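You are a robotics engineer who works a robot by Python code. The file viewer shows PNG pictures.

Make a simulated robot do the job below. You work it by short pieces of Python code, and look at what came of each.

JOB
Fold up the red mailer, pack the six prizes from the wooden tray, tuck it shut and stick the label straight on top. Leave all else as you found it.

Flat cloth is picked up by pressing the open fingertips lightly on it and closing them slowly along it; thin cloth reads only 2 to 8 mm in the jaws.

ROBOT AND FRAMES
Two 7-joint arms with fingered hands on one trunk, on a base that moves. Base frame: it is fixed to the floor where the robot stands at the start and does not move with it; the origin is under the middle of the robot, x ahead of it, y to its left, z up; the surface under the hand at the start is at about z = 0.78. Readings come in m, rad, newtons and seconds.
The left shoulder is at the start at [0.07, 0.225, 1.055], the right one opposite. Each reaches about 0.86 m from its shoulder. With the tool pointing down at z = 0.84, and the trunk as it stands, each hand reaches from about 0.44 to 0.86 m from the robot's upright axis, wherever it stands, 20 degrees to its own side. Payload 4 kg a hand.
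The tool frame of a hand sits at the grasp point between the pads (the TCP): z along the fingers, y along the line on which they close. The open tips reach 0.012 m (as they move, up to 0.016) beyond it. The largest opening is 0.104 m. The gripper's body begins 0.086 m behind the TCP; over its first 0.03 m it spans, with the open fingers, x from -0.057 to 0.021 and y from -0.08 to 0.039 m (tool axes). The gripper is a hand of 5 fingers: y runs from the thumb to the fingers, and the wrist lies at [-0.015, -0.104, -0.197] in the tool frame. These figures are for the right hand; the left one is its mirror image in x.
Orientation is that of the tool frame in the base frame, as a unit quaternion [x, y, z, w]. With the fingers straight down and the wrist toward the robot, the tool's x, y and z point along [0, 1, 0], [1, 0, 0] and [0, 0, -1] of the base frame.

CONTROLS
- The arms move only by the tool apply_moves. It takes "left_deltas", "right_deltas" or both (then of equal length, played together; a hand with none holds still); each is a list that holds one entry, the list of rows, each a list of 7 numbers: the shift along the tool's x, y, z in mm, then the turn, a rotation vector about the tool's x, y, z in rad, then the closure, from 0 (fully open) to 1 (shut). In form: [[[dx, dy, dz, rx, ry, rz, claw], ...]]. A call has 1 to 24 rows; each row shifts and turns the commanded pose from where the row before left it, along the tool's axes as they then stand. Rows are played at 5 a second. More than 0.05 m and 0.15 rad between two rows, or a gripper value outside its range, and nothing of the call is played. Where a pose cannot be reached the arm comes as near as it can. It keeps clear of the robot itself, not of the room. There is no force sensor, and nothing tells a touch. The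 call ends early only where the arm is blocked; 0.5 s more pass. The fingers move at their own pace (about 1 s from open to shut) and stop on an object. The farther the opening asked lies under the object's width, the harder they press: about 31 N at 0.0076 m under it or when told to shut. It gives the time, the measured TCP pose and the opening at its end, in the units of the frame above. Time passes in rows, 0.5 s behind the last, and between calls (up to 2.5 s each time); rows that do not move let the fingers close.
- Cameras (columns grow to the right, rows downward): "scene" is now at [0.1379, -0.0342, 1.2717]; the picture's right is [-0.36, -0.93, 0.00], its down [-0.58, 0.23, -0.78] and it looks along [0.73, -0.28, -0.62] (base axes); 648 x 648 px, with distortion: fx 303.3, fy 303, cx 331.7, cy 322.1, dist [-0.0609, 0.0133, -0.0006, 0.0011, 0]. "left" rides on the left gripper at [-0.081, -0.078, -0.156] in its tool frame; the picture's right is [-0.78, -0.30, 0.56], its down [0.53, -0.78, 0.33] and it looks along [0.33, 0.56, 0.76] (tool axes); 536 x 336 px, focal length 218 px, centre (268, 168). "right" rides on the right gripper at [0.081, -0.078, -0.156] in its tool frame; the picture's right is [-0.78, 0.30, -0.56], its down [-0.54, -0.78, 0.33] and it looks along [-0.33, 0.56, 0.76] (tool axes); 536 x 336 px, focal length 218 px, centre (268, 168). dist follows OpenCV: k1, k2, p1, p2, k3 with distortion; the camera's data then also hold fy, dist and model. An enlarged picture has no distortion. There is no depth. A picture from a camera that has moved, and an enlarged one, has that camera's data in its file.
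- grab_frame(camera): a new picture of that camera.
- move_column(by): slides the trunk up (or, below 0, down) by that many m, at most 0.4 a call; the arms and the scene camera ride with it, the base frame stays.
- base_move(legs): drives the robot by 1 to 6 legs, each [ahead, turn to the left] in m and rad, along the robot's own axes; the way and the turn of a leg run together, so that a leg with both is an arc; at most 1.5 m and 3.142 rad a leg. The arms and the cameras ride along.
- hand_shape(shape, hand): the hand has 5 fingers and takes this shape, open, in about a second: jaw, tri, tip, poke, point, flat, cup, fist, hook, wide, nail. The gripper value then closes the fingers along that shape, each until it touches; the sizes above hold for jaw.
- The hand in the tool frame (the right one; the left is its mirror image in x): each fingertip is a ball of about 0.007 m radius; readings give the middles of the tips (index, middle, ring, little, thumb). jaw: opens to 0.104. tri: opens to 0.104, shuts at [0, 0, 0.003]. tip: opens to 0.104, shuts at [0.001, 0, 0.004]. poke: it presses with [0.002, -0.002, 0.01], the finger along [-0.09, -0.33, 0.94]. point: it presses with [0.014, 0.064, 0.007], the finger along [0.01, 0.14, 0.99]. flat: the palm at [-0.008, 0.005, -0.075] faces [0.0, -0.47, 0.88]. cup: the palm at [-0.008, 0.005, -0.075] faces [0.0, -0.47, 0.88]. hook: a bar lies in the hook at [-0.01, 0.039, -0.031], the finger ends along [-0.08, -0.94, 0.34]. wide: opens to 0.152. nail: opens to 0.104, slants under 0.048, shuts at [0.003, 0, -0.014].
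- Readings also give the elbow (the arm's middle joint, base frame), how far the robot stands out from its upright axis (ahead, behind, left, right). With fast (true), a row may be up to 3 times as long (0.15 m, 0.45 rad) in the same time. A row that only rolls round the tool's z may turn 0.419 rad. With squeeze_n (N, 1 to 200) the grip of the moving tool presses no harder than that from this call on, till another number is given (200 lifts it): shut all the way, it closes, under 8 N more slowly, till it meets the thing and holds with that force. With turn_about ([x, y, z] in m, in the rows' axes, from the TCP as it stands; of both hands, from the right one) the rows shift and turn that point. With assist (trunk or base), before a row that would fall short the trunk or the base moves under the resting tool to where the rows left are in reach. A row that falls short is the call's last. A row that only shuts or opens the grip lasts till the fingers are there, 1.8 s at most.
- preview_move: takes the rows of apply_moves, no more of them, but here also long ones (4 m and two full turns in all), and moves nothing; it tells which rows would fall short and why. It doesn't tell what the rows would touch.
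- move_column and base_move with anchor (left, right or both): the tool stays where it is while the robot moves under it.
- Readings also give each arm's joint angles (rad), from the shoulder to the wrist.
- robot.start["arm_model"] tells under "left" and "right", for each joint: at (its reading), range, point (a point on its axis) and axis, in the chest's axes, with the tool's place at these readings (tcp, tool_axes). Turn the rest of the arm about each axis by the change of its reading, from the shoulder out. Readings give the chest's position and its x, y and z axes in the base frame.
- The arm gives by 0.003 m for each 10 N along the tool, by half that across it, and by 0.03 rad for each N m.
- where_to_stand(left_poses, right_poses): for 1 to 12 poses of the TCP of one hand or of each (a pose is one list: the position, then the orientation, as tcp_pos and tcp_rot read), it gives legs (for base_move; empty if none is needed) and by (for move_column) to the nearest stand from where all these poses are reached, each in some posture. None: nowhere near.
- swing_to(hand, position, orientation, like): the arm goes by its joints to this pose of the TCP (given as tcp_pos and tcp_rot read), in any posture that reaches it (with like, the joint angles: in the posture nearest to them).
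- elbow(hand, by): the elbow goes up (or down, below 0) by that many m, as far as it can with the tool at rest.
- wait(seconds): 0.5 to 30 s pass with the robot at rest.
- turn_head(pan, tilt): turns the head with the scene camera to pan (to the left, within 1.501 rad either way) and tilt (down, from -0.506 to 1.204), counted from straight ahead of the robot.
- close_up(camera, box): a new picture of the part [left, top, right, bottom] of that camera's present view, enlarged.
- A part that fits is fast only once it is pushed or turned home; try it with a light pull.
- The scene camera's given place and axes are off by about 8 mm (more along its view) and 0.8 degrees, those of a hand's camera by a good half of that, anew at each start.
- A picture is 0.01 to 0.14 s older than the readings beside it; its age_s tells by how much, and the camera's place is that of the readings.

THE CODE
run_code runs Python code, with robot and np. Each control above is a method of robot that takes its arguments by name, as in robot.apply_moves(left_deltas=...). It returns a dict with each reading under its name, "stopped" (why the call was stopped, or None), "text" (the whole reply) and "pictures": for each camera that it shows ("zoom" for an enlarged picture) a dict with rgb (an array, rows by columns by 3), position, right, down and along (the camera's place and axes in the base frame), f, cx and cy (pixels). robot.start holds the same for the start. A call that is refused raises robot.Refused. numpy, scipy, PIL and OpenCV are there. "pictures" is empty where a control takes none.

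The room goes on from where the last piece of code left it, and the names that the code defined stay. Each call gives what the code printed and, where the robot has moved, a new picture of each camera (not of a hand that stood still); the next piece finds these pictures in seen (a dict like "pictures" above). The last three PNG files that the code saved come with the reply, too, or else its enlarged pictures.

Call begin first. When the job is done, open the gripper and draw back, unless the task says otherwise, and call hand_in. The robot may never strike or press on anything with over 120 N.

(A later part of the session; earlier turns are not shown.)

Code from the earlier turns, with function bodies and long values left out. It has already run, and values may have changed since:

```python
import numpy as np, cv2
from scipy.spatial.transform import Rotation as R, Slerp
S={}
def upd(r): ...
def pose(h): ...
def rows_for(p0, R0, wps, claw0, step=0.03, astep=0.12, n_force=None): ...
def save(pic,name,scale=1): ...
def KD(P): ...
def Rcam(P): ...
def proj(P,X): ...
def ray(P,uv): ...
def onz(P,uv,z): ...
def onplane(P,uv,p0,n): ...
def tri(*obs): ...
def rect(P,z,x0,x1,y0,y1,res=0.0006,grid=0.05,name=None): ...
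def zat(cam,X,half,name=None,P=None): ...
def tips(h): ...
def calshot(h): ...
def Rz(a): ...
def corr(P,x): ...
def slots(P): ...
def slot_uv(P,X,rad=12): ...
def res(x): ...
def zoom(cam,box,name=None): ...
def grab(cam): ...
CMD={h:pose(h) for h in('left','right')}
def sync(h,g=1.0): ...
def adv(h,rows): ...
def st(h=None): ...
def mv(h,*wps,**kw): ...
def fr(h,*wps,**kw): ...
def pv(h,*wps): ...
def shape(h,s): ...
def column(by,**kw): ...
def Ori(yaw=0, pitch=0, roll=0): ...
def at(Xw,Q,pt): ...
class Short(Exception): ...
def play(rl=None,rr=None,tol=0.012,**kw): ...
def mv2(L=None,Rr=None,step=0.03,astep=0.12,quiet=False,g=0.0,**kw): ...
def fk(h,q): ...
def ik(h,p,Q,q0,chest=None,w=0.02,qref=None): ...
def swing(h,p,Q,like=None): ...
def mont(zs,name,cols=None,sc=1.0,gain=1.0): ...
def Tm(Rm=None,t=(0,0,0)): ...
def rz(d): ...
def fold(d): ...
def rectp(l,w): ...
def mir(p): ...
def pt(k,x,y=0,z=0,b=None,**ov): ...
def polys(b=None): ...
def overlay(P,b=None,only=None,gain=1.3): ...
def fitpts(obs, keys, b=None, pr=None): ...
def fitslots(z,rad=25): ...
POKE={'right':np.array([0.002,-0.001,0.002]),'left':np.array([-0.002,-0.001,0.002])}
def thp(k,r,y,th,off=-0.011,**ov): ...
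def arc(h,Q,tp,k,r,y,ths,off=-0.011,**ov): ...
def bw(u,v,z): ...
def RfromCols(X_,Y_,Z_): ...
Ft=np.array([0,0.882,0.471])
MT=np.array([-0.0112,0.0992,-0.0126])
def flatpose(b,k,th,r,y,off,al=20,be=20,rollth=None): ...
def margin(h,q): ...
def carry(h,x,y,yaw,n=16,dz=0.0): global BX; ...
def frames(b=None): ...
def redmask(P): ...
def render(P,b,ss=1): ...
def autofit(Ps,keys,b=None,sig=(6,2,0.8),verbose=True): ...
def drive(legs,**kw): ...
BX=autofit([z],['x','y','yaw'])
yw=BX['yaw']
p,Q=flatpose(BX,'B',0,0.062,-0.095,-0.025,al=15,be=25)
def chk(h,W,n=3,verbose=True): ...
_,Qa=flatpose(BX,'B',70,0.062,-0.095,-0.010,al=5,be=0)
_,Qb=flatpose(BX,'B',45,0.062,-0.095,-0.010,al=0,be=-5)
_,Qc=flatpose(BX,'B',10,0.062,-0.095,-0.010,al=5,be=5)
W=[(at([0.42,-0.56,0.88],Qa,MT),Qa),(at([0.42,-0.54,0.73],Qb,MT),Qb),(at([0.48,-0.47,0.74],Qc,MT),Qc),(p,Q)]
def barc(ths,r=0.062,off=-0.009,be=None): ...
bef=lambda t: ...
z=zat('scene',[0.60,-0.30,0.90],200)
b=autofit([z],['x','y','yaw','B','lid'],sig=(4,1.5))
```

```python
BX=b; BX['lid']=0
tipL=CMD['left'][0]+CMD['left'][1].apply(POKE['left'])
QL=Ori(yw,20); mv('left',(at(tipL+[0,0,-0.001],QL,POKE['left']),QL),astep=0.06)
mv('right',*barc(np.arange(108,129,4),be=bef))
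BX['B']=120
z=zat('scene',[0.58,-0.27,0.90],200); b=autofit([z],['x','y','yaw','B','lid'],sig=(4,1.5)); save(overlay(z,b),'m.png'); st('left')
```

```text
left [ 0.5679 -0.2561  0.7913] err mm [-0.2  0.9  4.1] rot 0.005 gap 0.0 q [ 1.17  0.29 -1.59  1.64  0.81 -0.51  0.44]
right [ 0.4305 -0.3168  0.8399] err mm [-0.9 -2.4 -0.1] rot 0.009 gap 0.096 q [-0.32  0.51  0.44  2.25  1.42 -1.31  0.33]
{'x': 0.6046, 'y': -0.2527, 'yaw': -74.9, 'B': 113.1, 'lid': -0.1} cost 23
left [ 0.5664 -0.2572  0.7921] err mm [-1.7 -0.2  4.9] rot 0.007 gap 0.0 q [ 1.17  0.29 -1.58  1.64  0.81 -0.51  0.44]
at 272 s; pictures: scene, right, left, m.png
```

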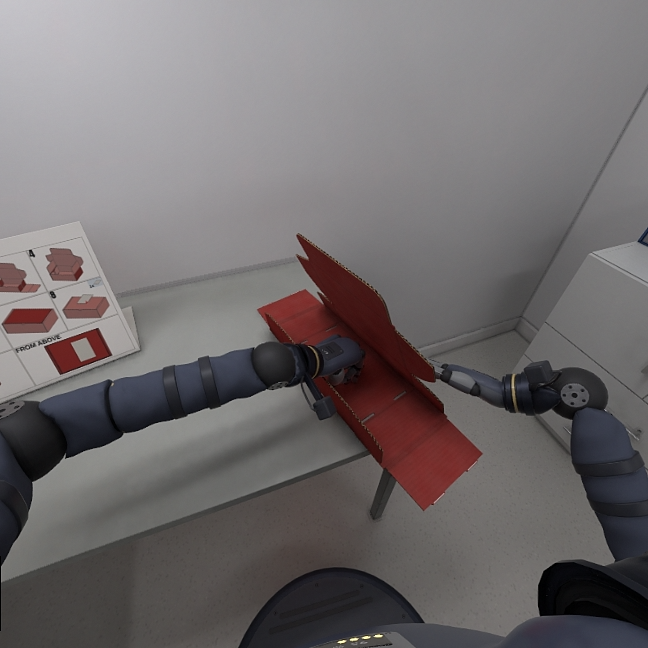

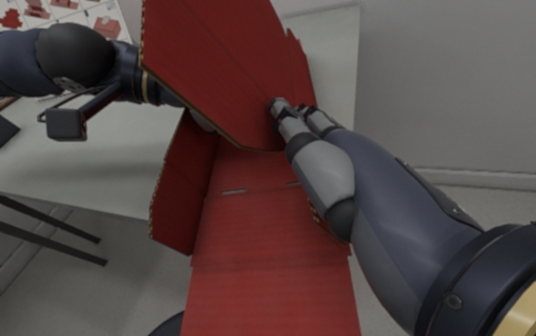

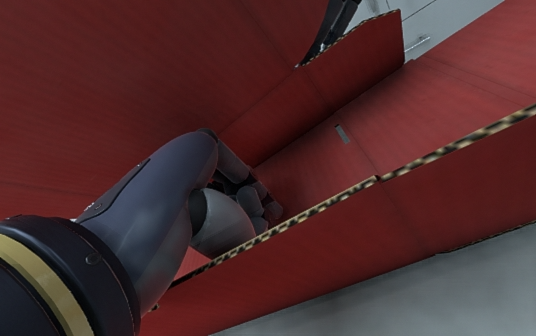

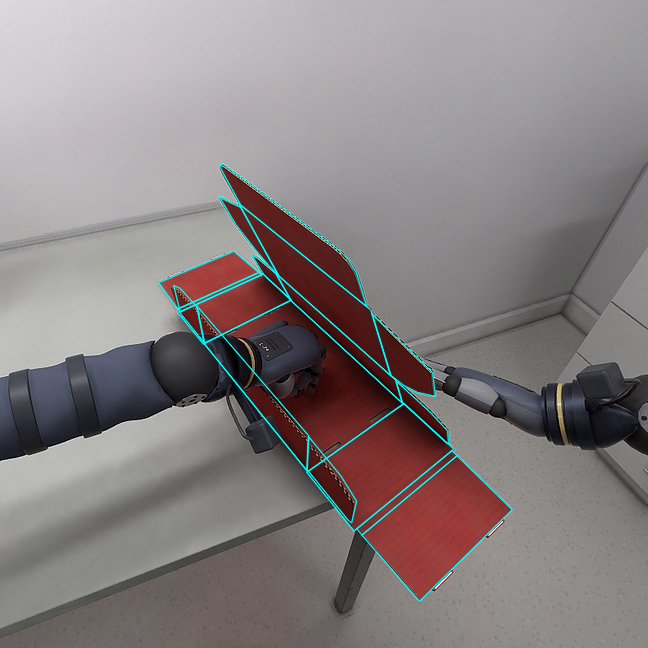

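```python
BX=b; BX['lid']=0
mv('right',*barc(np.arange(124,139,3.5),be=bef))
BX['B']=128
z=zat('scene',[0.58,-0.25,0.90],200); b=autofit([z],['x','y','yaw','B','lid'],sig=(4,1.5)); save(overlay(z,b),'m.png'); st('left'); print(S['right_fingertips'])
```

```text
right [ 0.4265 -0.2973  0.8244] err mm [ 1.1 -0.8 -1.3] rot 0.011 gap 0.096 q [-0.38  0.49  0.37  2.38  1.19 -1.25  0.34]
{'x': 0.6031, 'y': -0.2505, 'yaw': -75.6, 'B': 126.4, 'lid': -0.3} cost 50
left [ 0.566  -0.2568  0.7922] err mm [-2.1  0.2  5. ] rot 0.005 gap 0.0 q [ 1.17  0.29 -1.59  1.64  0.81 -0.51  0.44]
[[0.011, 0.0962, -0.0264], [-0.0097, 0.1062, -0.0197], [-0.0319, 0.0976, -0.0243], [-0.0549, 0.0748, -0.0359], [0.0397, 0.0573, -0.0472]]
at 273 s; pictures: scene, right, m.png
```

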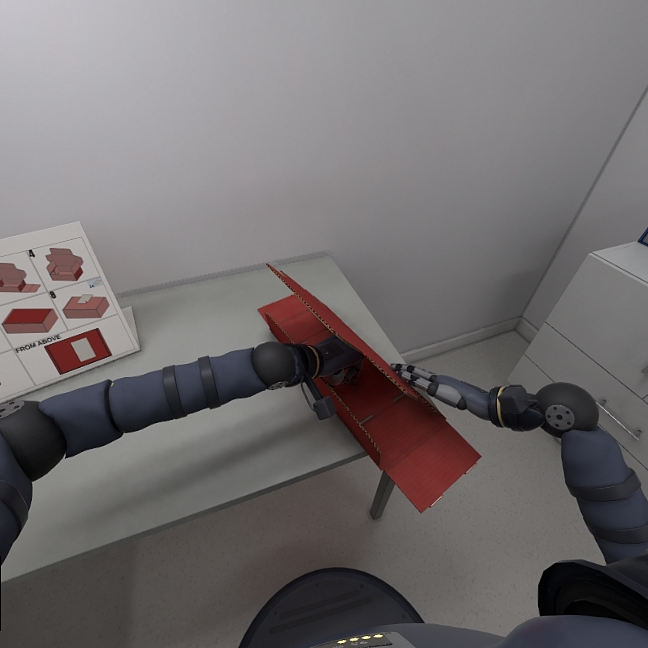

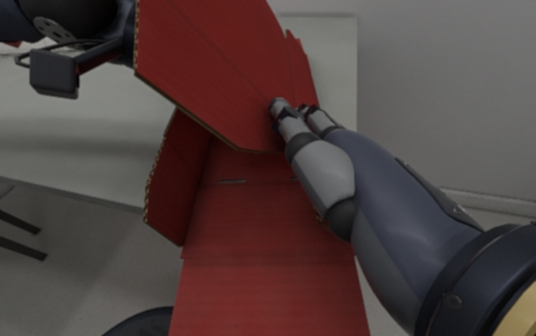

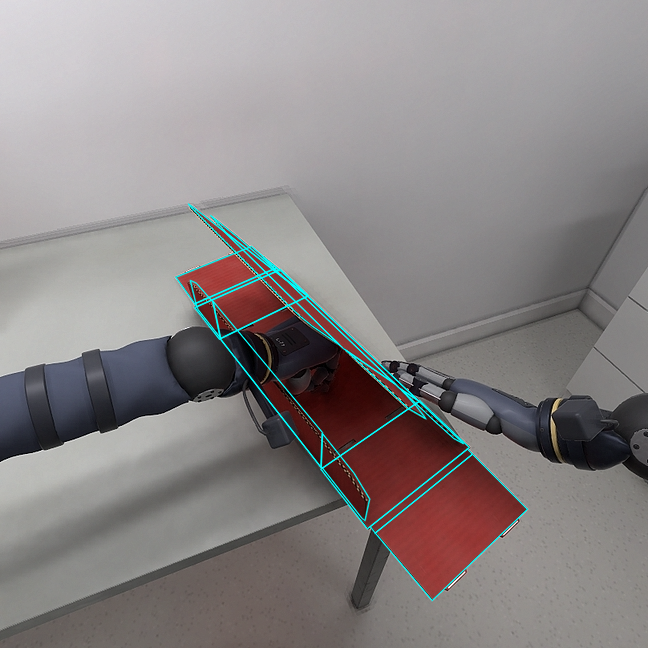

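```python
BX=b; BX['lid']=0
mv('right',*barc([140,142],be=bef))
BX['B']=131
z=zat('scene',[0.58,-0.25,0.90],200); b=autofit([z],['x','y','yaw','B','lid'],sig=(3,1.5)); st('left'); print(S['right_fingertips'][1])
BX=b
mv('right',*barc(np.arange(136,71,-8),be=bef))
BX['B']=90; BX['lid']=0
mv('left',(at(tipL,Ori(yw,0),POKE['left']),Ori(yw,0)),astep=0.06)
z=zat('scene',[0.58,-0.27,0.90],200); b=autofit([z],['x','y','yaw','B','lid'],sig=(4,1.5)); save(overlay(z,b),'m.png')
```

```text
right [ 0.4229 -0.2921  0.8222] err mm [ 0.2 -2.7  2.6] rot 0.024 gap 0.0 q [-0.41  0.47  0.35  2.43  1.08 -1.23  0.36]
{'x': 0.6022, 'y': -0.2484, 'yaw': -76.5, 'B': 124.6, 'lid': 1.7} cost 77
left [ 0.5679 -0.2557  0.7924] err mm [-0.2  1.3  5.2] rot 0.009 gap 0.0 q [ 1.17  0.29 -1.58  1.64  0.8  -0.51  0.45]
[-0.0114, 0.1067, -0.0201]
right [ 0.4485 -0.3751  0.8879] err mm [ 0.9  1.6 -0.6] rot 0.004 gap 0.0 q [-0.19  0.48  0.5   1.76  2.04 -1.46  0.66]
left [ 0.5677 -0.2558  0.7898] err mm [-0.6  1.9  1.8] rot 0.007 gap 0.0 q [ 1.36  0.11 -1.68  1.47  1.19 -0.79  0.3 ]
{'x': 0.6019, 'y': -0.2486, 'yaw': -76.6, 'B': 86.8, 'lid': 0.9} cost 82
at 279 s; pictures: scene, right, left, m.png
```

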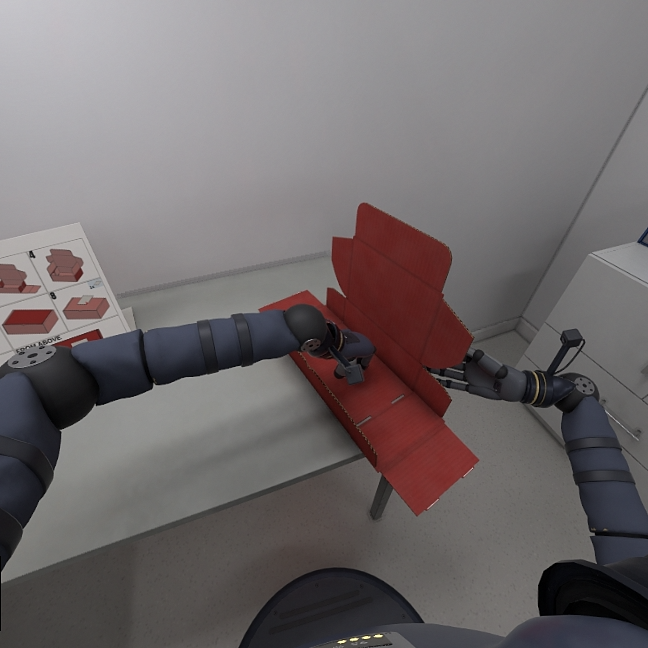

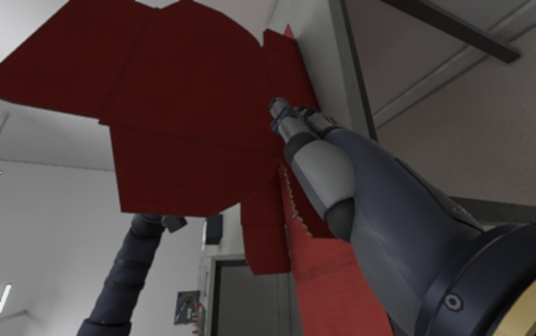

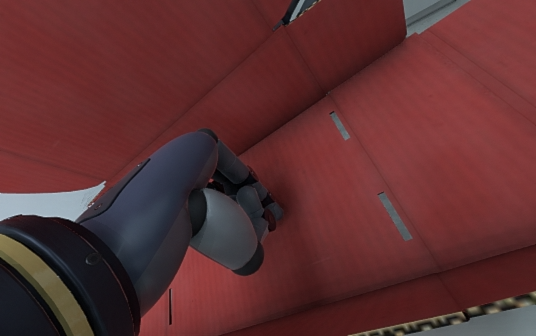

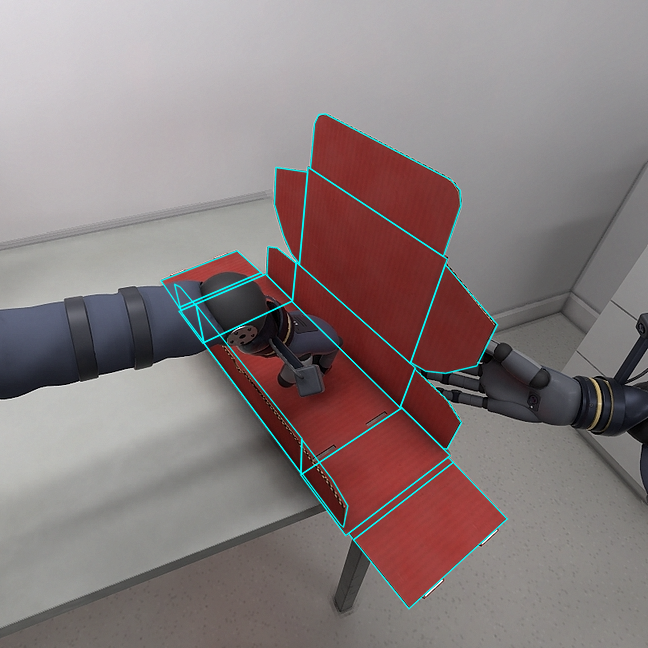

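```python
BX=b; BX['lid']=0; yw=BX['yaw']
H=grab('left'); 
QL=Ori(yw,0)
mv('left',(CMD['left'][0]+[0,0,0.015],None),quiet=True)
mv('left',(at(bw(-0.020,-0.06,0.80),QL,POKE['left']),QL),(at(bw(-0.020,-0.06,0.784),QL,POKE['left']),QL),step=0.006)
tipL=bw(-0.020,-0.06,0.7835)
mv('left',(at(tipL,Ori(yw,14),POKE['left']),Ori(yw,14)),astep=0.06)
mv('right',*barc(np.arange(80,137,7),be=bef),*barc([139,142],be=bef))
BX['B']=131
z=zat('scene',[0.58,-0.25,0.90],200); b=autofit([z],['x','y','yaw','B'],sig=(3,1.5)); st('left'); print(S['right_fingertips'][1])
BX=b
mv('right',*barc(np.arange(136,71,-8),be=bef))
BX['B']=90; BX['lid']=0
mv('left',(at(tipL+[0,0,0.002],Ori(yw,0),POKE['left']),Ori(yw,0)),astep=0.06)
z=zat('scene',[0.58,-0.27,0.90],200); b=autofit([z],['x','y','yaw','B','lid'],sig=(4,1.5)); save(overlay(z,b),'m.png')
```

```text
left [ 0.5414 -0.2434  0.7923] err mm [0.3 0.1 6.3] rot 0.008 gap 0.0 q [ 1.38  0.16 -1.7   1.58  1.19 -0.79  0.31]
left [ 0.5394 -0.2405  0.7928] err mm [-1.6  2.5  7.1] rot 0.006 gap 0.0 q [ 1.25  0.3  -1.65  1.71  0.92 -0.58  0.41]
right [ 0.4231 -0.2862  0.8202] err mm [ 2.2 -2.   0.6] rot 0.015 gap 0.0962 q [-0.41  0.47  0.32  2.45  1.03 -1.22  0.4 ]
{'x': 0.6022, 'y': -0.2486, 'yaw': -76.6, 'B': 129.8} cost 101
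left [ 0.5391 -0.2406  0.7925] err mm [-1.9  2.4  6.8] rot 0.008 gap 0.0 q [ 1.25  0.3  -1.65  1.71  0.92 -0.58  0.41]
[-0.0121, 0.1054, -0.0198]
right [ 0.4468 -0.3776  0.889 ] err mm [-0.7 -0.8  0.5] rot 0.002 gap 0.0 q [-0.2   0.49  0.49  1.76  2.05 -1.45  0.66]
left [ 0.5404 -0.2437  0.7942] err mm [-0.7 -0.2  6.7] rot 0.01 gap 0.0 q [ 1.37  0.16 -1.69  1.59  1.18 -0.8   0.32]
{'x': 0.6021, 'y': -0.249, 'yaw': -76.5, 'B': 94.2, 'lid': 0.5} cost 52
at 290 s; pictures: scene, left, m.png
```

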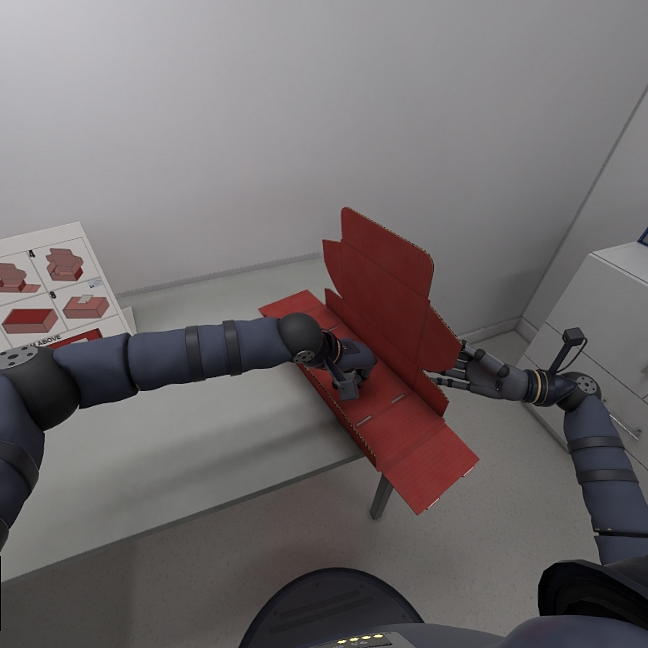

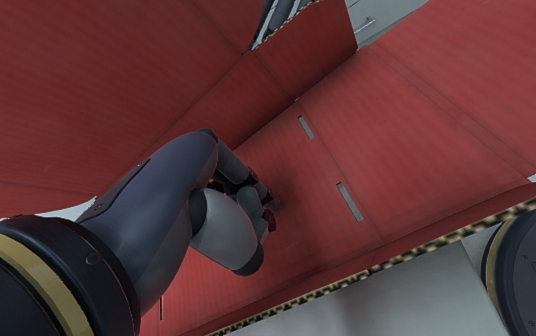

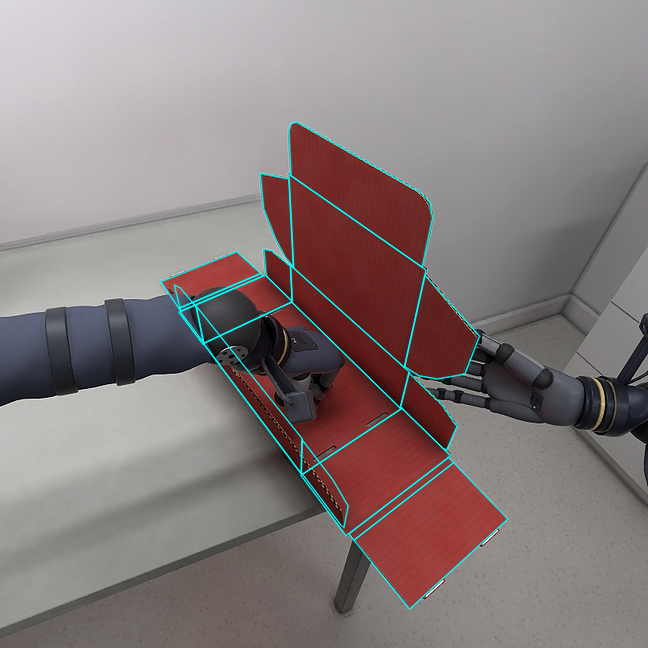

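```python
BX=b; BX['lid']=0
BX=fitpts([(z,(343,510),'FR',0.077,-0.063)],['F'])
# right hand back along its fingers, then up
p,Q=CMD['right']; fdir=Q.apply(Ft)
W=[(p-0.10*fdir,Q),(p-0.12*fdir+[0,0,0.08],Q)]
fr('right',*W)
shape('right','poke')
QL=Ori(yw,0)
mv('left',(CMD['left'][0]+[0,0,0.022],None),quiet=True)
fr('left',(at(bw(0.008,0.075,0.805),QL,POKE['left']),QL))
mv('left',(at(bw(0.008,0.075,0.785),QL,POKE['left']),QL),step=0.006)
QR=Ori(yw+90,0); pr=at(bw(-0.06,-0.22,0.95),QR,POKE['right'])
q,e,a,pts=ik('right',pr,QR,[0.6,0.8,-0.5,2.2,0.7,-1.6,0.6]); print(np.round(q,2),e,np.round(pts[3],2),np.round(pts[5],2),pr)
```

```text
{'F': np.float64(82.1)} res mm [0.6]
right [ 0.3512 -0.4428  0.9934] err mm [ 1.  -0.6 -0.7] rot 0.003 gap 0.0 q [-0.41  0.63  0.9   1.89  2.32 -1.6   0.86]
left [ 0.6785 -0.2399  0.8056] err mm [-0.6 -0.1 -1.4] rot 0.005 gap 0.0 q [ 1.36  0.04 -1.54  1.    1.59 -0.86 -0.34]
left [ 0.6786 -0.2406  0.7923] err mm [-0.5 -0.8  5.3] rot 0.01 gap 0.0 q [ 1.34  0.03 -1.54  0.98  1.58 -0.84 -0.36]
[ 0.97  0.79 -0.55  2.48  1.37 -1.98  0.96] 0.042011603676060855 [ 0.31 -0.52  0.98] [ 0.37 -0.29  1.18] [ 0.37564724 -0.24352053  0.952     ]
at 296 s; pictures: scene, right, left
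```

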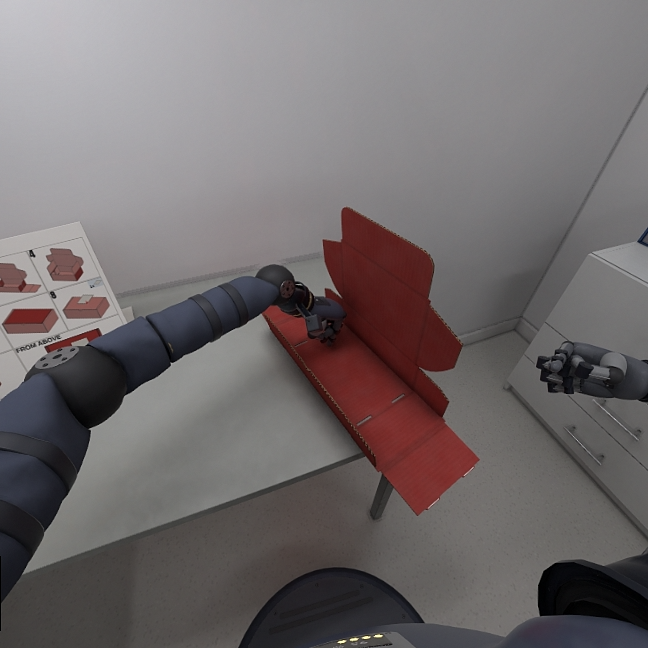

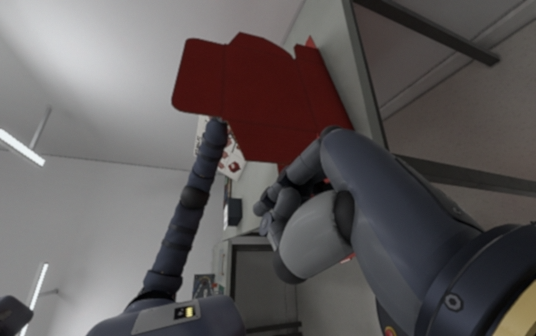

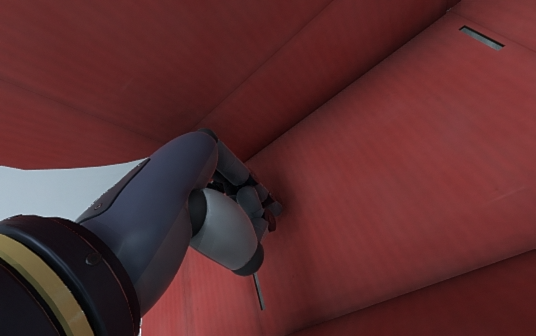

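```python
mv('left',(CMD['left'][0]+[0,0,0.12],None),([0.60,-0.02,0.98],Ori(-60,0)),quiet=True,g=0.3)
drive([[-0.12,0],[0,-0.24]])
column(0.07); upd(robot.turn_head(pan=0.0,tilt=0.75))
QR=Ori(yw+90,0); pr=at(bw(-0.08,-0.22,0.93),QR,POKE['right'])
q,e,a,pts=ik('right',pr,QR,[0.6,0.8,-0.5,2.2,0.7,-1.6,0.6]); print(np.round(q,2),e,np.round(pts[3],2),np.round(pts[5],2),pr)
ql,e,a,_=ik('left',at(bw(0.008,0.06,0.785),QL,POKE['left']),QL,[1,0.3,-1,1.2,1.2,-1,-0.5]); print(np.round(ql,2),e)
z=zat('scene',[0.56,-0.27,0.88],150); b=autofit([z],['x','y','yaw','B','F'],sig=(4,1.5)); save(overlay(z,b),'m.png'); st()
```

```text
base [-0.0307, -0.0282, -0.363] chest [-0.03, -0.0296, 1.1041]
[ 0.71  0.45 -0.8   2.23  0.64 -1.67  0.56] 7.360127650846392e-06 [ 0.11 -0.46  0.95] [ 0.27 -0.26  1.13] [ 0.37099255 -0.22406973  0.932     ]
[ 1.22 -0.08 -0.86  0.15  1.36 -0.91 -1.04] 0.001632620520923496
{'x': 0.6016, 'y': -0.249, 'yaw': -76.5, 'B': 94.5, 'F': 81.9} cost 34
left [ 0.469  -0.1275  1.0487] err mm [-1.1 -0.6  2.1] rot 0.003 gap 0.0 q [ 1.71  0.81 -1.51  1.95  1.57 -1.05  0.26]
right [ 0.1278 -0.48    1.0639] err mm [-1.4  1.  -0.7] rot 0.002 gap 0.0 q [-0.4   0.62  0.91  1.89  2.32 -1.6   0.86]
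at 304 s; pictures: scene, right, left, m.png
```

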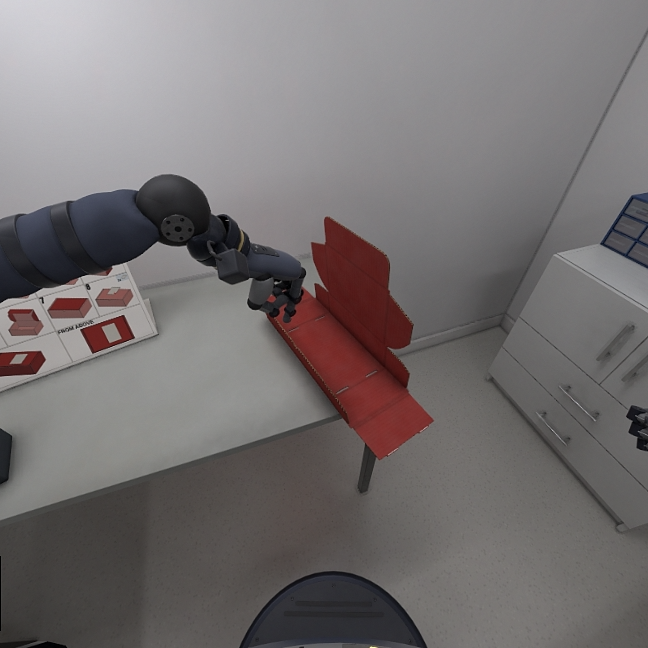

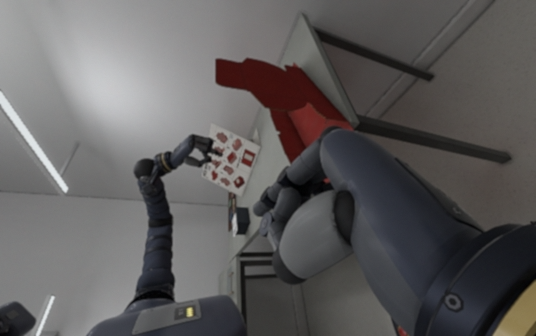

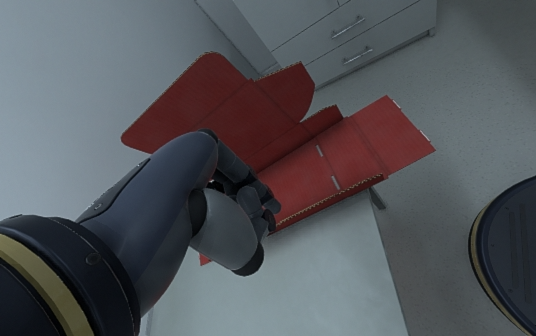

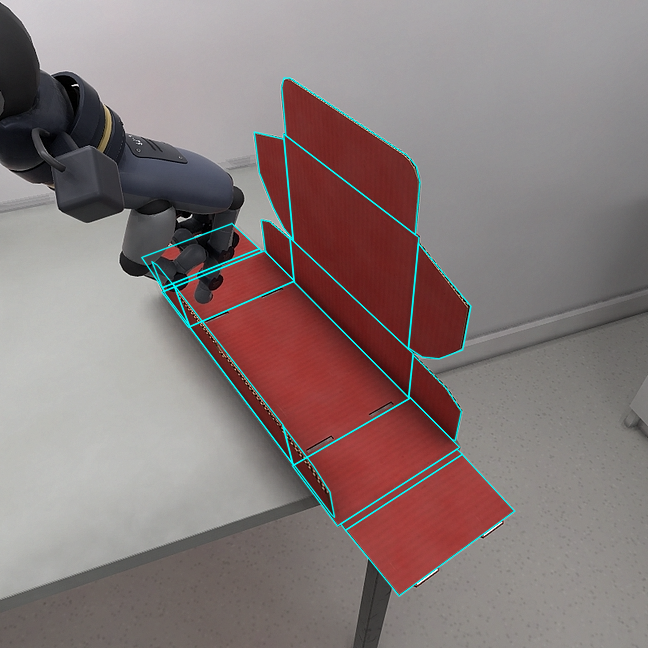

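```python
BX=b
drive([[0.04,0]])
QL=Ori(yw,0)
fr('left',(at(bw(0.0,0.045,0.93),QL,POKE['left']),QL),(at(bw(0.015,0.045,0.81),QL,POKE['left']),QL))
mv('left',(at(bw(0.015,0.045,0.785),QL,POKE['left']),QL),step=0.006)
q,e,a,pts=ik('right',pr,QR,[0.6,0.8,-0.5,2.2,0.7,-1.6,0.6]); print(np.round(q,2),e)
pr0=at(bw(0.05,-0.30,0.97),Ori(yw+80,15),POKE['right']); q0,e,a,pts=ik('right',pr0,Ori(yw+80,15),[0.3,1.0,-0.5,2.3,0.7,-1.4,0.6]); print(np.round(q0,2),e,pr0)
```

```text
base [0.0101, -0.0412, -0.355] chest [0.0071, -0.0432, 1.1744]
left [ 0.6522 -0.2537  0.8112] err mm [ 1.1 -0.1 -0.8] rot 0.003 gap 0.0 q [ 1.26  0.26 -1.53  0.9   1.64 -0.76 -0.48]
left [ 0.6525 -0.257   0.7936] err mm [ 1.4 -3.4  6.6] rot 0.009 gap 0.0 q [ 1.23  0.23 -1.51  0.83  1.65 -0.74 -0.53]
[ 0.67  0.46 -0.82  2.36  0.61 -1.74  0.63] 9.292000306823132e-06
[ 0.28  1.13 -0.29  2.48  0.91 -1.15  0.57] 0.01646548806016573 [ 0.32211044 -0.36947683  0.97219067]
at 310 s; pictures: scene, right, left
```

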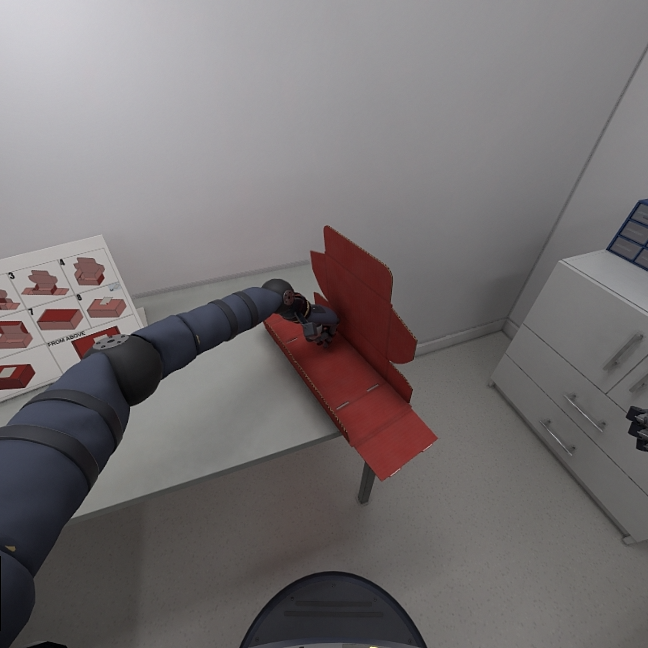

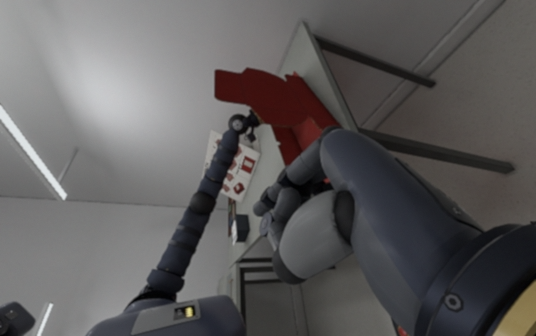

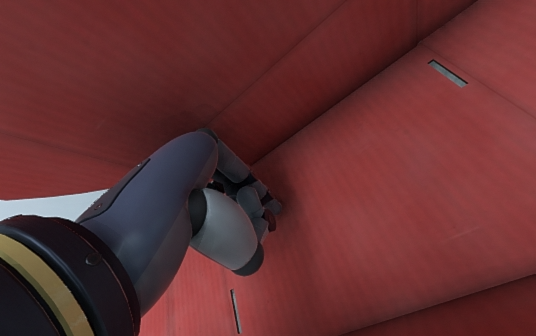

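```python
Qs=Ori(-10,0); ps=np.array([0.24,-0.58,0.97]); q0,e,a,pts=ik('right',ps,Qs,[0.3,1.2,-0.5,2.1,0.9,-1.4,0.3]); print(np.round(q0,2),e)
swing('right',ps,Qs,q0)
QR=Ori(yw+90,0)
W=[(at(bw(0.05,-0.28,0.89),QR,POKE['right']),QR),(at(bw(-0.09,-0.25,0.89),QR,POKE['right']),QR),(at(bw(-0.125,-0.11,0.89),QR,POKE['right']),QR),(at(bw(-0.125,-0.11,0.845),QR,POKE['right']),QR)]
chk('right',W); pv('right',*W);
```

```text
[ 0.67  1.91 -0.89  2.19  1.51 -0.64  0.28] 3.605441509823923e-05
right [ 0.2413 -0.5807  0.9702] err mm [ 1.3 -0.7  0.2] rot 0.002 gap 0.0 q [ 0.66  1.92 -0.89  2.19  1.51 -0.63  0.28]
[ 0.73  1.13 -0.97  2.32  0.89 -1.09  0.55] 0.0 0.19 elb [-0.   -0.59  1.07] wr [ 0.24 -0.4   1.09]
[ 0.77  0.66 -1.14  2.43  0.56 -1.52  0.86] 0.0 0.09 elb [ 0.11 -0.52  0.99] wr [ 0.24 -0.26  1.09]
[ 0.93  0.29 -1.17  1.95  0.57 -1.47  0.77] 0.0 0.53 elb [ 0.21 -0.44  0.99] wr [ 0.37 -0.19  1.09]
[ 0.86  0.31 -1.22  1.9   0.49 -1.37  0.77] 0.0 0.62 elb [ 0.2  -0.44  0.97] wr [ 0.37 -0.19  1.04]
every row is in reach
right fingertips at the last pose, as now bent (base frame): [[0.467, -0.153, 0.844], [0.465, -0.164, 0.894], [0.466, -0.181, 0.902], [0.468, -0.193, 0.909], [0.463, -0.15, 0.888]]
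at 314 s; pictures: scene, right, left
```

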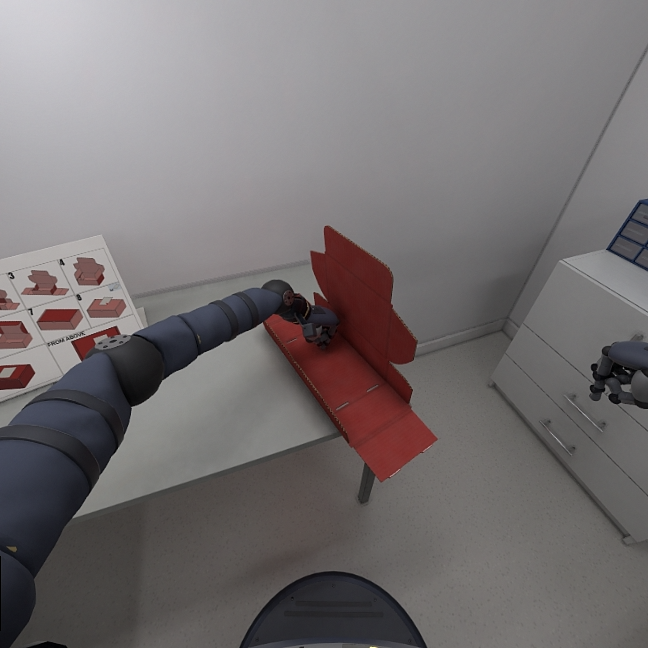

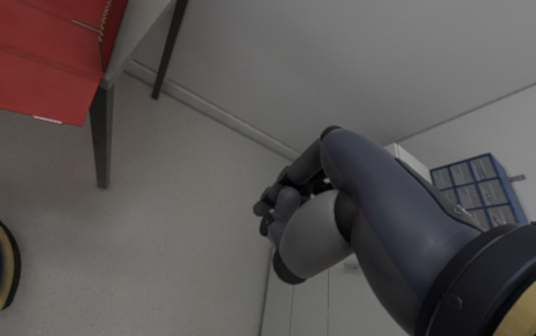

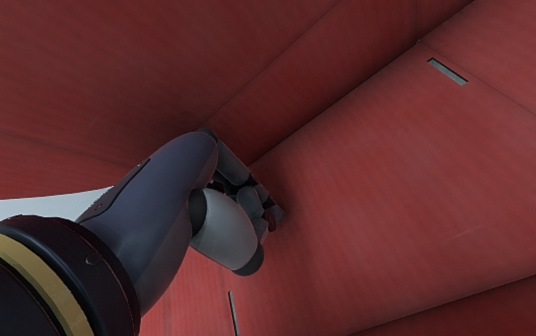

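```python
fr('right',*W[:3]); fr('right',W[3],step=0.015)
mv('right',*arc('right',QR,POKE['right'],'F',0.067,0.11,[78,84,90,95,100],off=-0.010))
def look(keys,cams=('scene',),c=None,half=130,sig=(3,1.2),show=True,name='m.png',gain=1.3):
    c=pt('base',0,-0.06,0.06) if c is None else c
    Ps=[zat('scene',c,half) if k=='scene' else grab(k) for k in cams]
    b=autofit(Ps,keys,sig=sig) if keys else BX
    if show: mont([overlay(P,b,gain=gain) if P['rgb'].shape[0]==648 else cv2.resize(overlay(P,b,gain=gain),(1034,648)) for P in Ps],name,sc=0.85 if len(Ps)>1 else 1)
    return b,Ps
mv('right',*arc('right',QR,POKE['right'],'F',0.067,0.11,[90,75],off=-0.012))
BX['F']=88
b,Ps=look(['x','y','yaw','F','B'],('scene','right'))
```

```text
right [ 0.47   -0.1553  0.8924] err mm [ 3.  -0.5  0.4] rot 0.003 gap 0.0 q [ 0.88  0.27 -1.11  1.94  0.54 -1.51  0.72]
right [ 0.4671 -0.1546  0.8463] err mm [ 0.1  0.2 -0.7] rot 0.003 gap 0.0 q [ 0.82  0.29 -1.17  1.9   0.47 -1.4   0.73]
right [ 0.4763 -0.1983  0.8514] err mm [-1.2  0.5 -1.3] rot 0.003 gap 0.0 q [ 0.83  0.39 -1.12  1.9   0.55 -1.35  0.65]
right [ 0.4684 -0.1677  0.8462] err mm [-2.   1.2 -0.4] rot 0.002 gap 0.0 q [ 0.81  0.32 -1.15  1.9   0.49 -1.38  0.7 ]
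{'x': 0.6011, 'y': -0.2479, 'yaw': -76.5, 'F': 90.1, 'B': 94.2} cost 2020
at 322 s; pictures: scene, right, m.png
```

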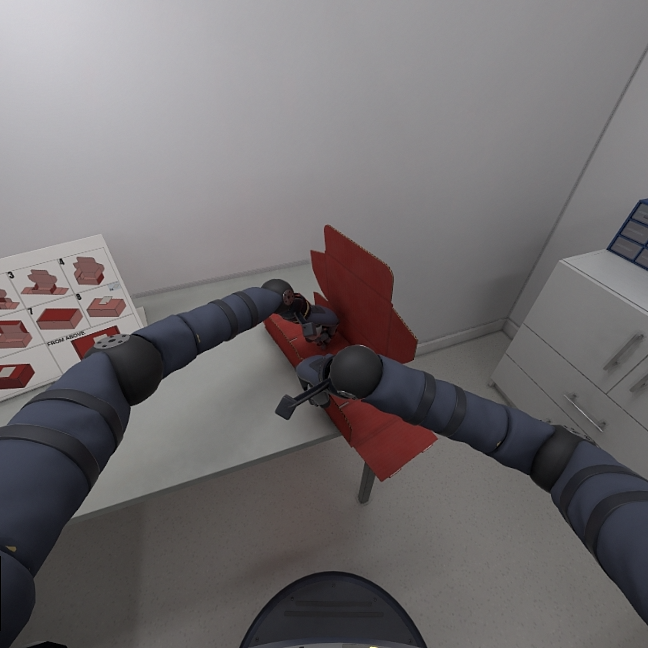

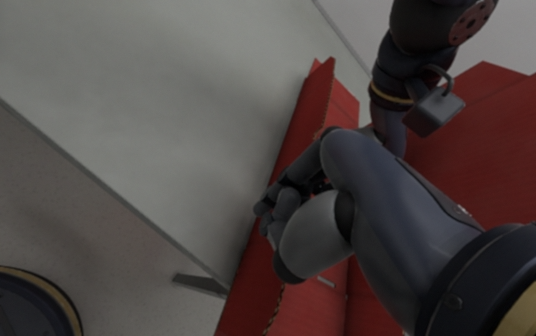

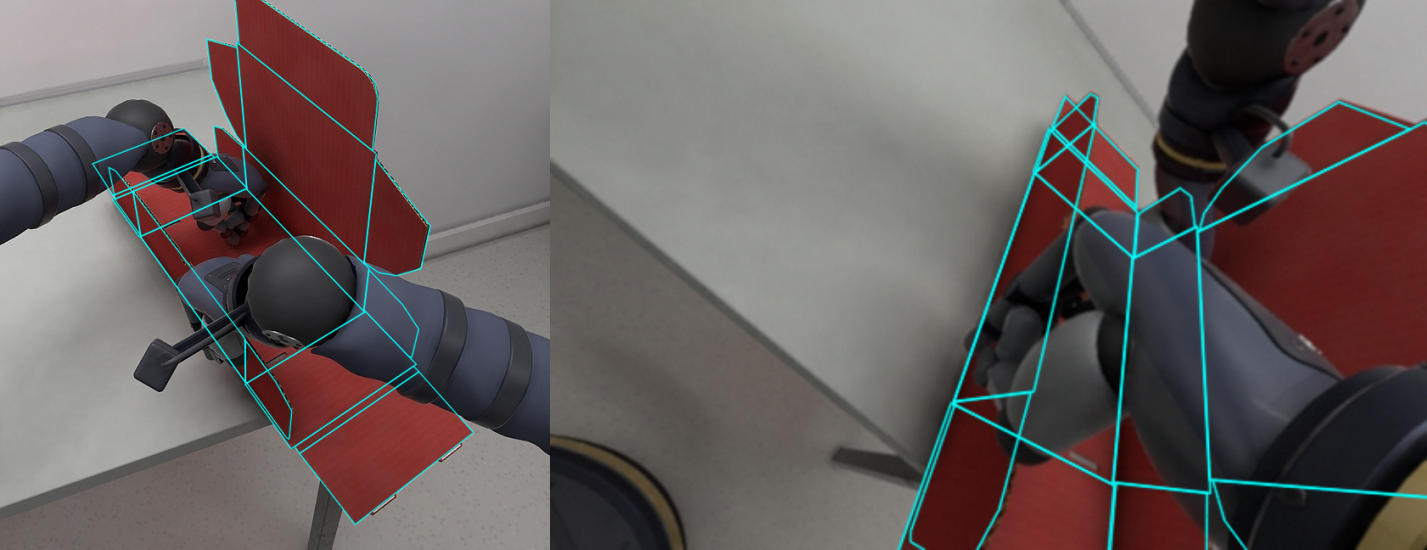

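```python
BX=b
fr('right',(at(thp('FR',0.056,-0.060,-15,-0.010),QR,POKE['right']),QR),step=0.015)
mv('right',*arc('right',QR,POKE['right'],'FR',0.056,-0.060,np.arange(-5,136,7),off=-0.010))
BX['FR']=130
a=grab('left'); a2=grab('right')
mv('right',*arc('right',QR,POKE['right'],'FR',0.060,-0.060,np.arange(125,59,-13),off=-0.010))
fr('right',(at(bw(-0.03,-0.27,0.87),QR,POKE['right']),QR),(at(bw(0.10,-0.30,0.87),QR,POKE['right']),QR))
BX['FR']=92
z=zat('scene',pt('base',0,-0.1,0.04),80)
mont([cv2.resize(overlay(a),(1034,648)),overlay(z)],'m.png',sc=0.85)
```

```text
right [ 0.4068 -0.1878  0.8432] err mm [-1.4 -0.  -1.8] rot 0.004 gap 0.0 q [ 0.74  0.47 -1.17  2.13  0.45 -1.42  0.77]
right [ 0.5059 -0.2375  0.8466] err mm [-0.5 -0.5  1.7] rot 0.004 gap 0.0 q [ 0.86  0.43 -1.09  1.78  0.63 -1.25  0.55]
right [ 0.4375 -0.2552  0.8456] err mm [ 0.2 -1.3  0.7] rot 0.002 gap 0.0 q [ 0.77  0.6  -1.09  2.04  0.6  -1.28  0.63]
right [ 0.3336 -0.4176  0.8737] err mm [-0.6 -0.7  1.7] rot 0.004 gap 0.0 q [ 0.62  1.26 -0.89  2.24  1.   -0.92  0.38]
at 332 s; pictures: scene, right, m.png
```

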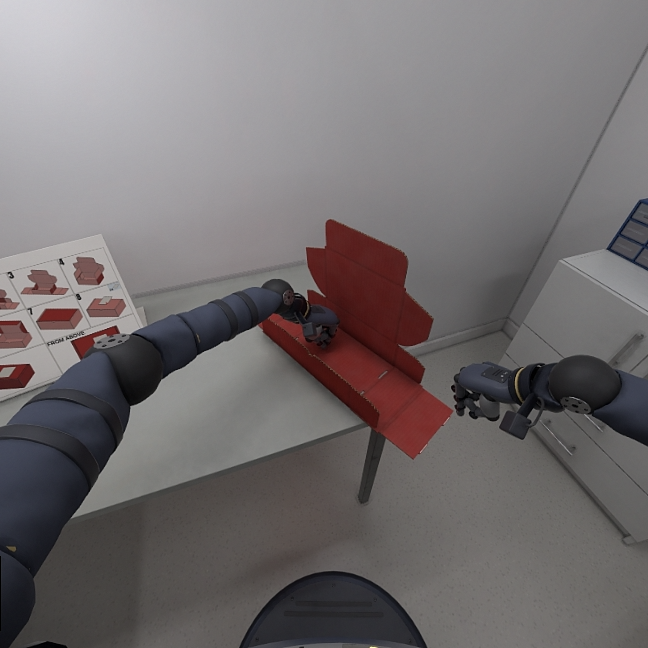

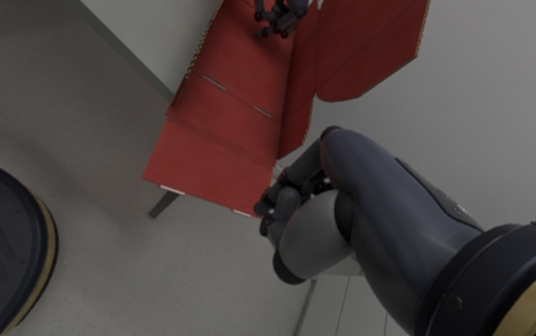

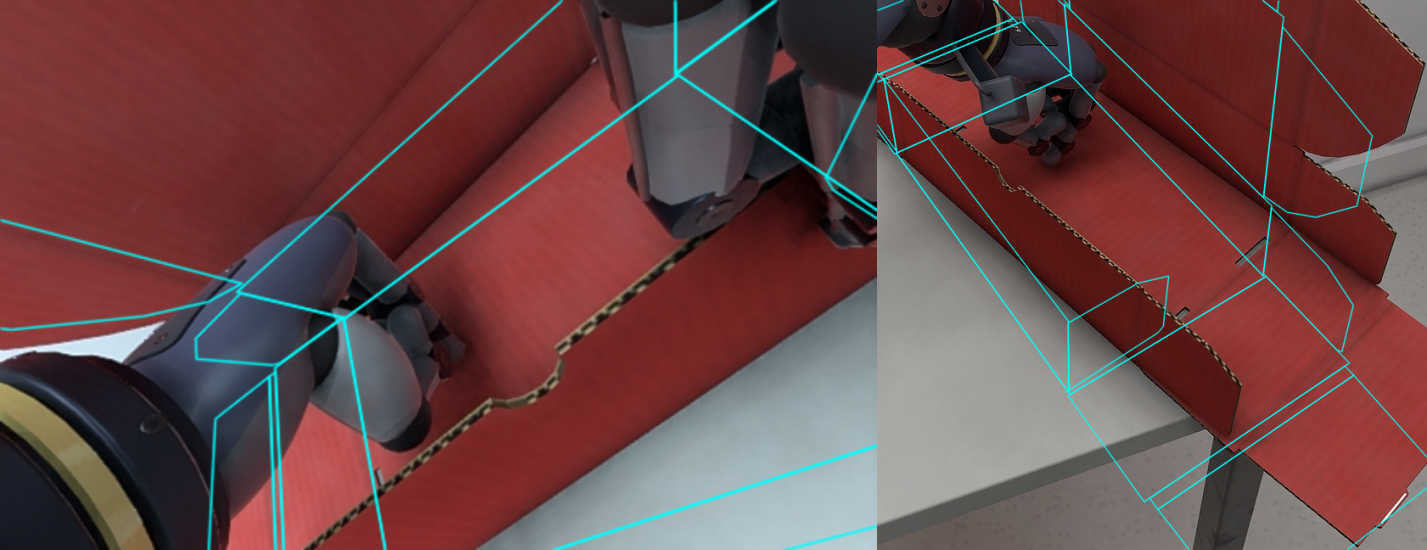

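```python
BX.update(FR=0,F=98,yaw=-65,x=0.615,y=-0.275)
b,Ps=look(['x','y','yaw','F','B','FR'],('scene','right'),sig=(8,3,1.2),half=140)
print(pose('left')[0],np.round(np.linalg.inv(frames(b)['base'])@np.r_[tips('left')[0],1],4))
```

```text
{'x': 0.6131, 'y': -0.2699, 'yaw': -66.2, 'F': 94.7, 'B': 91.9, 'FR': -3.7} cost 670
[ 0.6528 -0.2553  0.7911] [-0.0047  0.0395  0.0094  1.    ]
at 332 s; pictures: m.png
```

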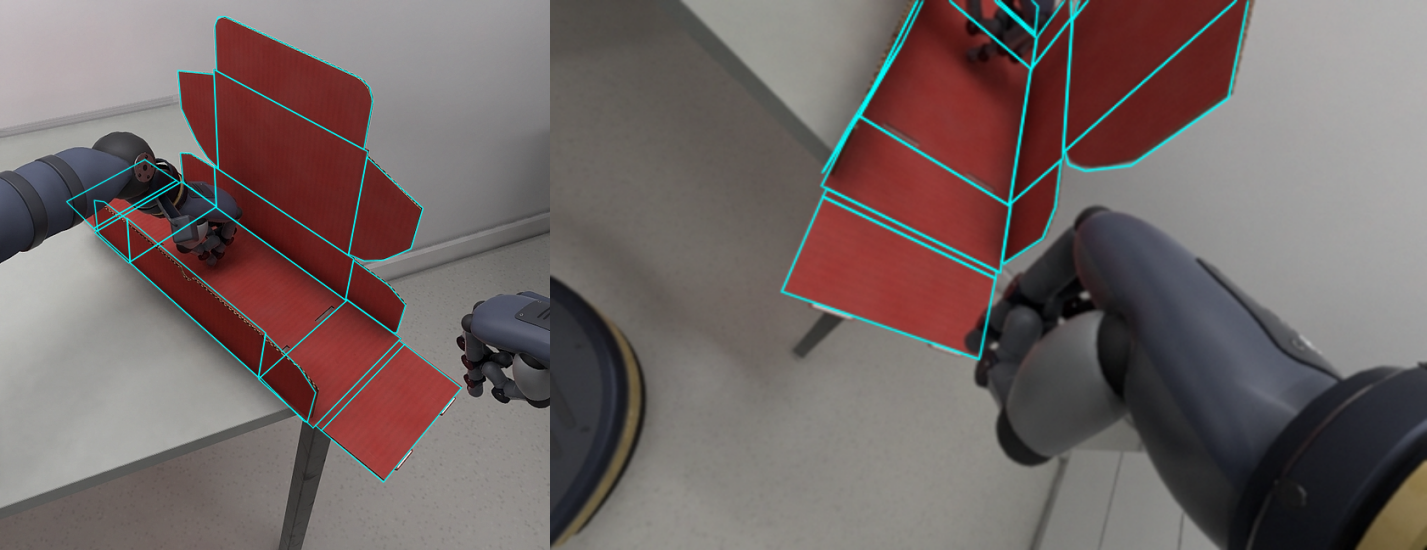

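```python
BX=b; BX['FR']=0; yw=BX['yaw']; QL=Ori(yw,0)
mv('left',(CMD['left'][0]+[0,0,0.02],None),quiet=True)
fr('left',(at(bw(-0.016,0.02,0.803),QL,POKE['left']),QL))
tipL=bw(-0.016,0.02,0.7835)
mv('left',(at(tipL,QL,POKE['left']),QL),step=0.006)
mv('left',(at(tipL,Ori(yw,8),POKE['left']),Ori(yw,8)),astep=0.05)
b,Ps=look(['x','y','yaw','F','B'],('scene','right'),half=90)
```

```text
left [ 0.6279 -0.2499  0.8029] err mm [ 0.8 -2.6 -2.1] rot 0.01 gap 0.0 q [ 1.31  0.35 -1.68  1.14  1.4  -0.64  0.05]
left [ 0.6294 -0.2504  0.7931] err mm [ 2.3 -3.1  7.6] rot 0.01 gap 0.0 q [ 1.28  0.33 -1.68  1.11  1.39 -0.62  0.03]
left [ 0.6279 -0.2463  0.7927] err mm [0.9 0.8 7.1] rot 0.01 gap 0.0 q [ 1.24  0.41 -1.66  1.21  1.29 -0.47  0.09]
{'x': 0.6131, 'y': -0.2698, 'yaw': -66.2, 'F': 94.7, 'B': 91.9} cost 433
at 336 s; pictures: scene, left, m.png
```

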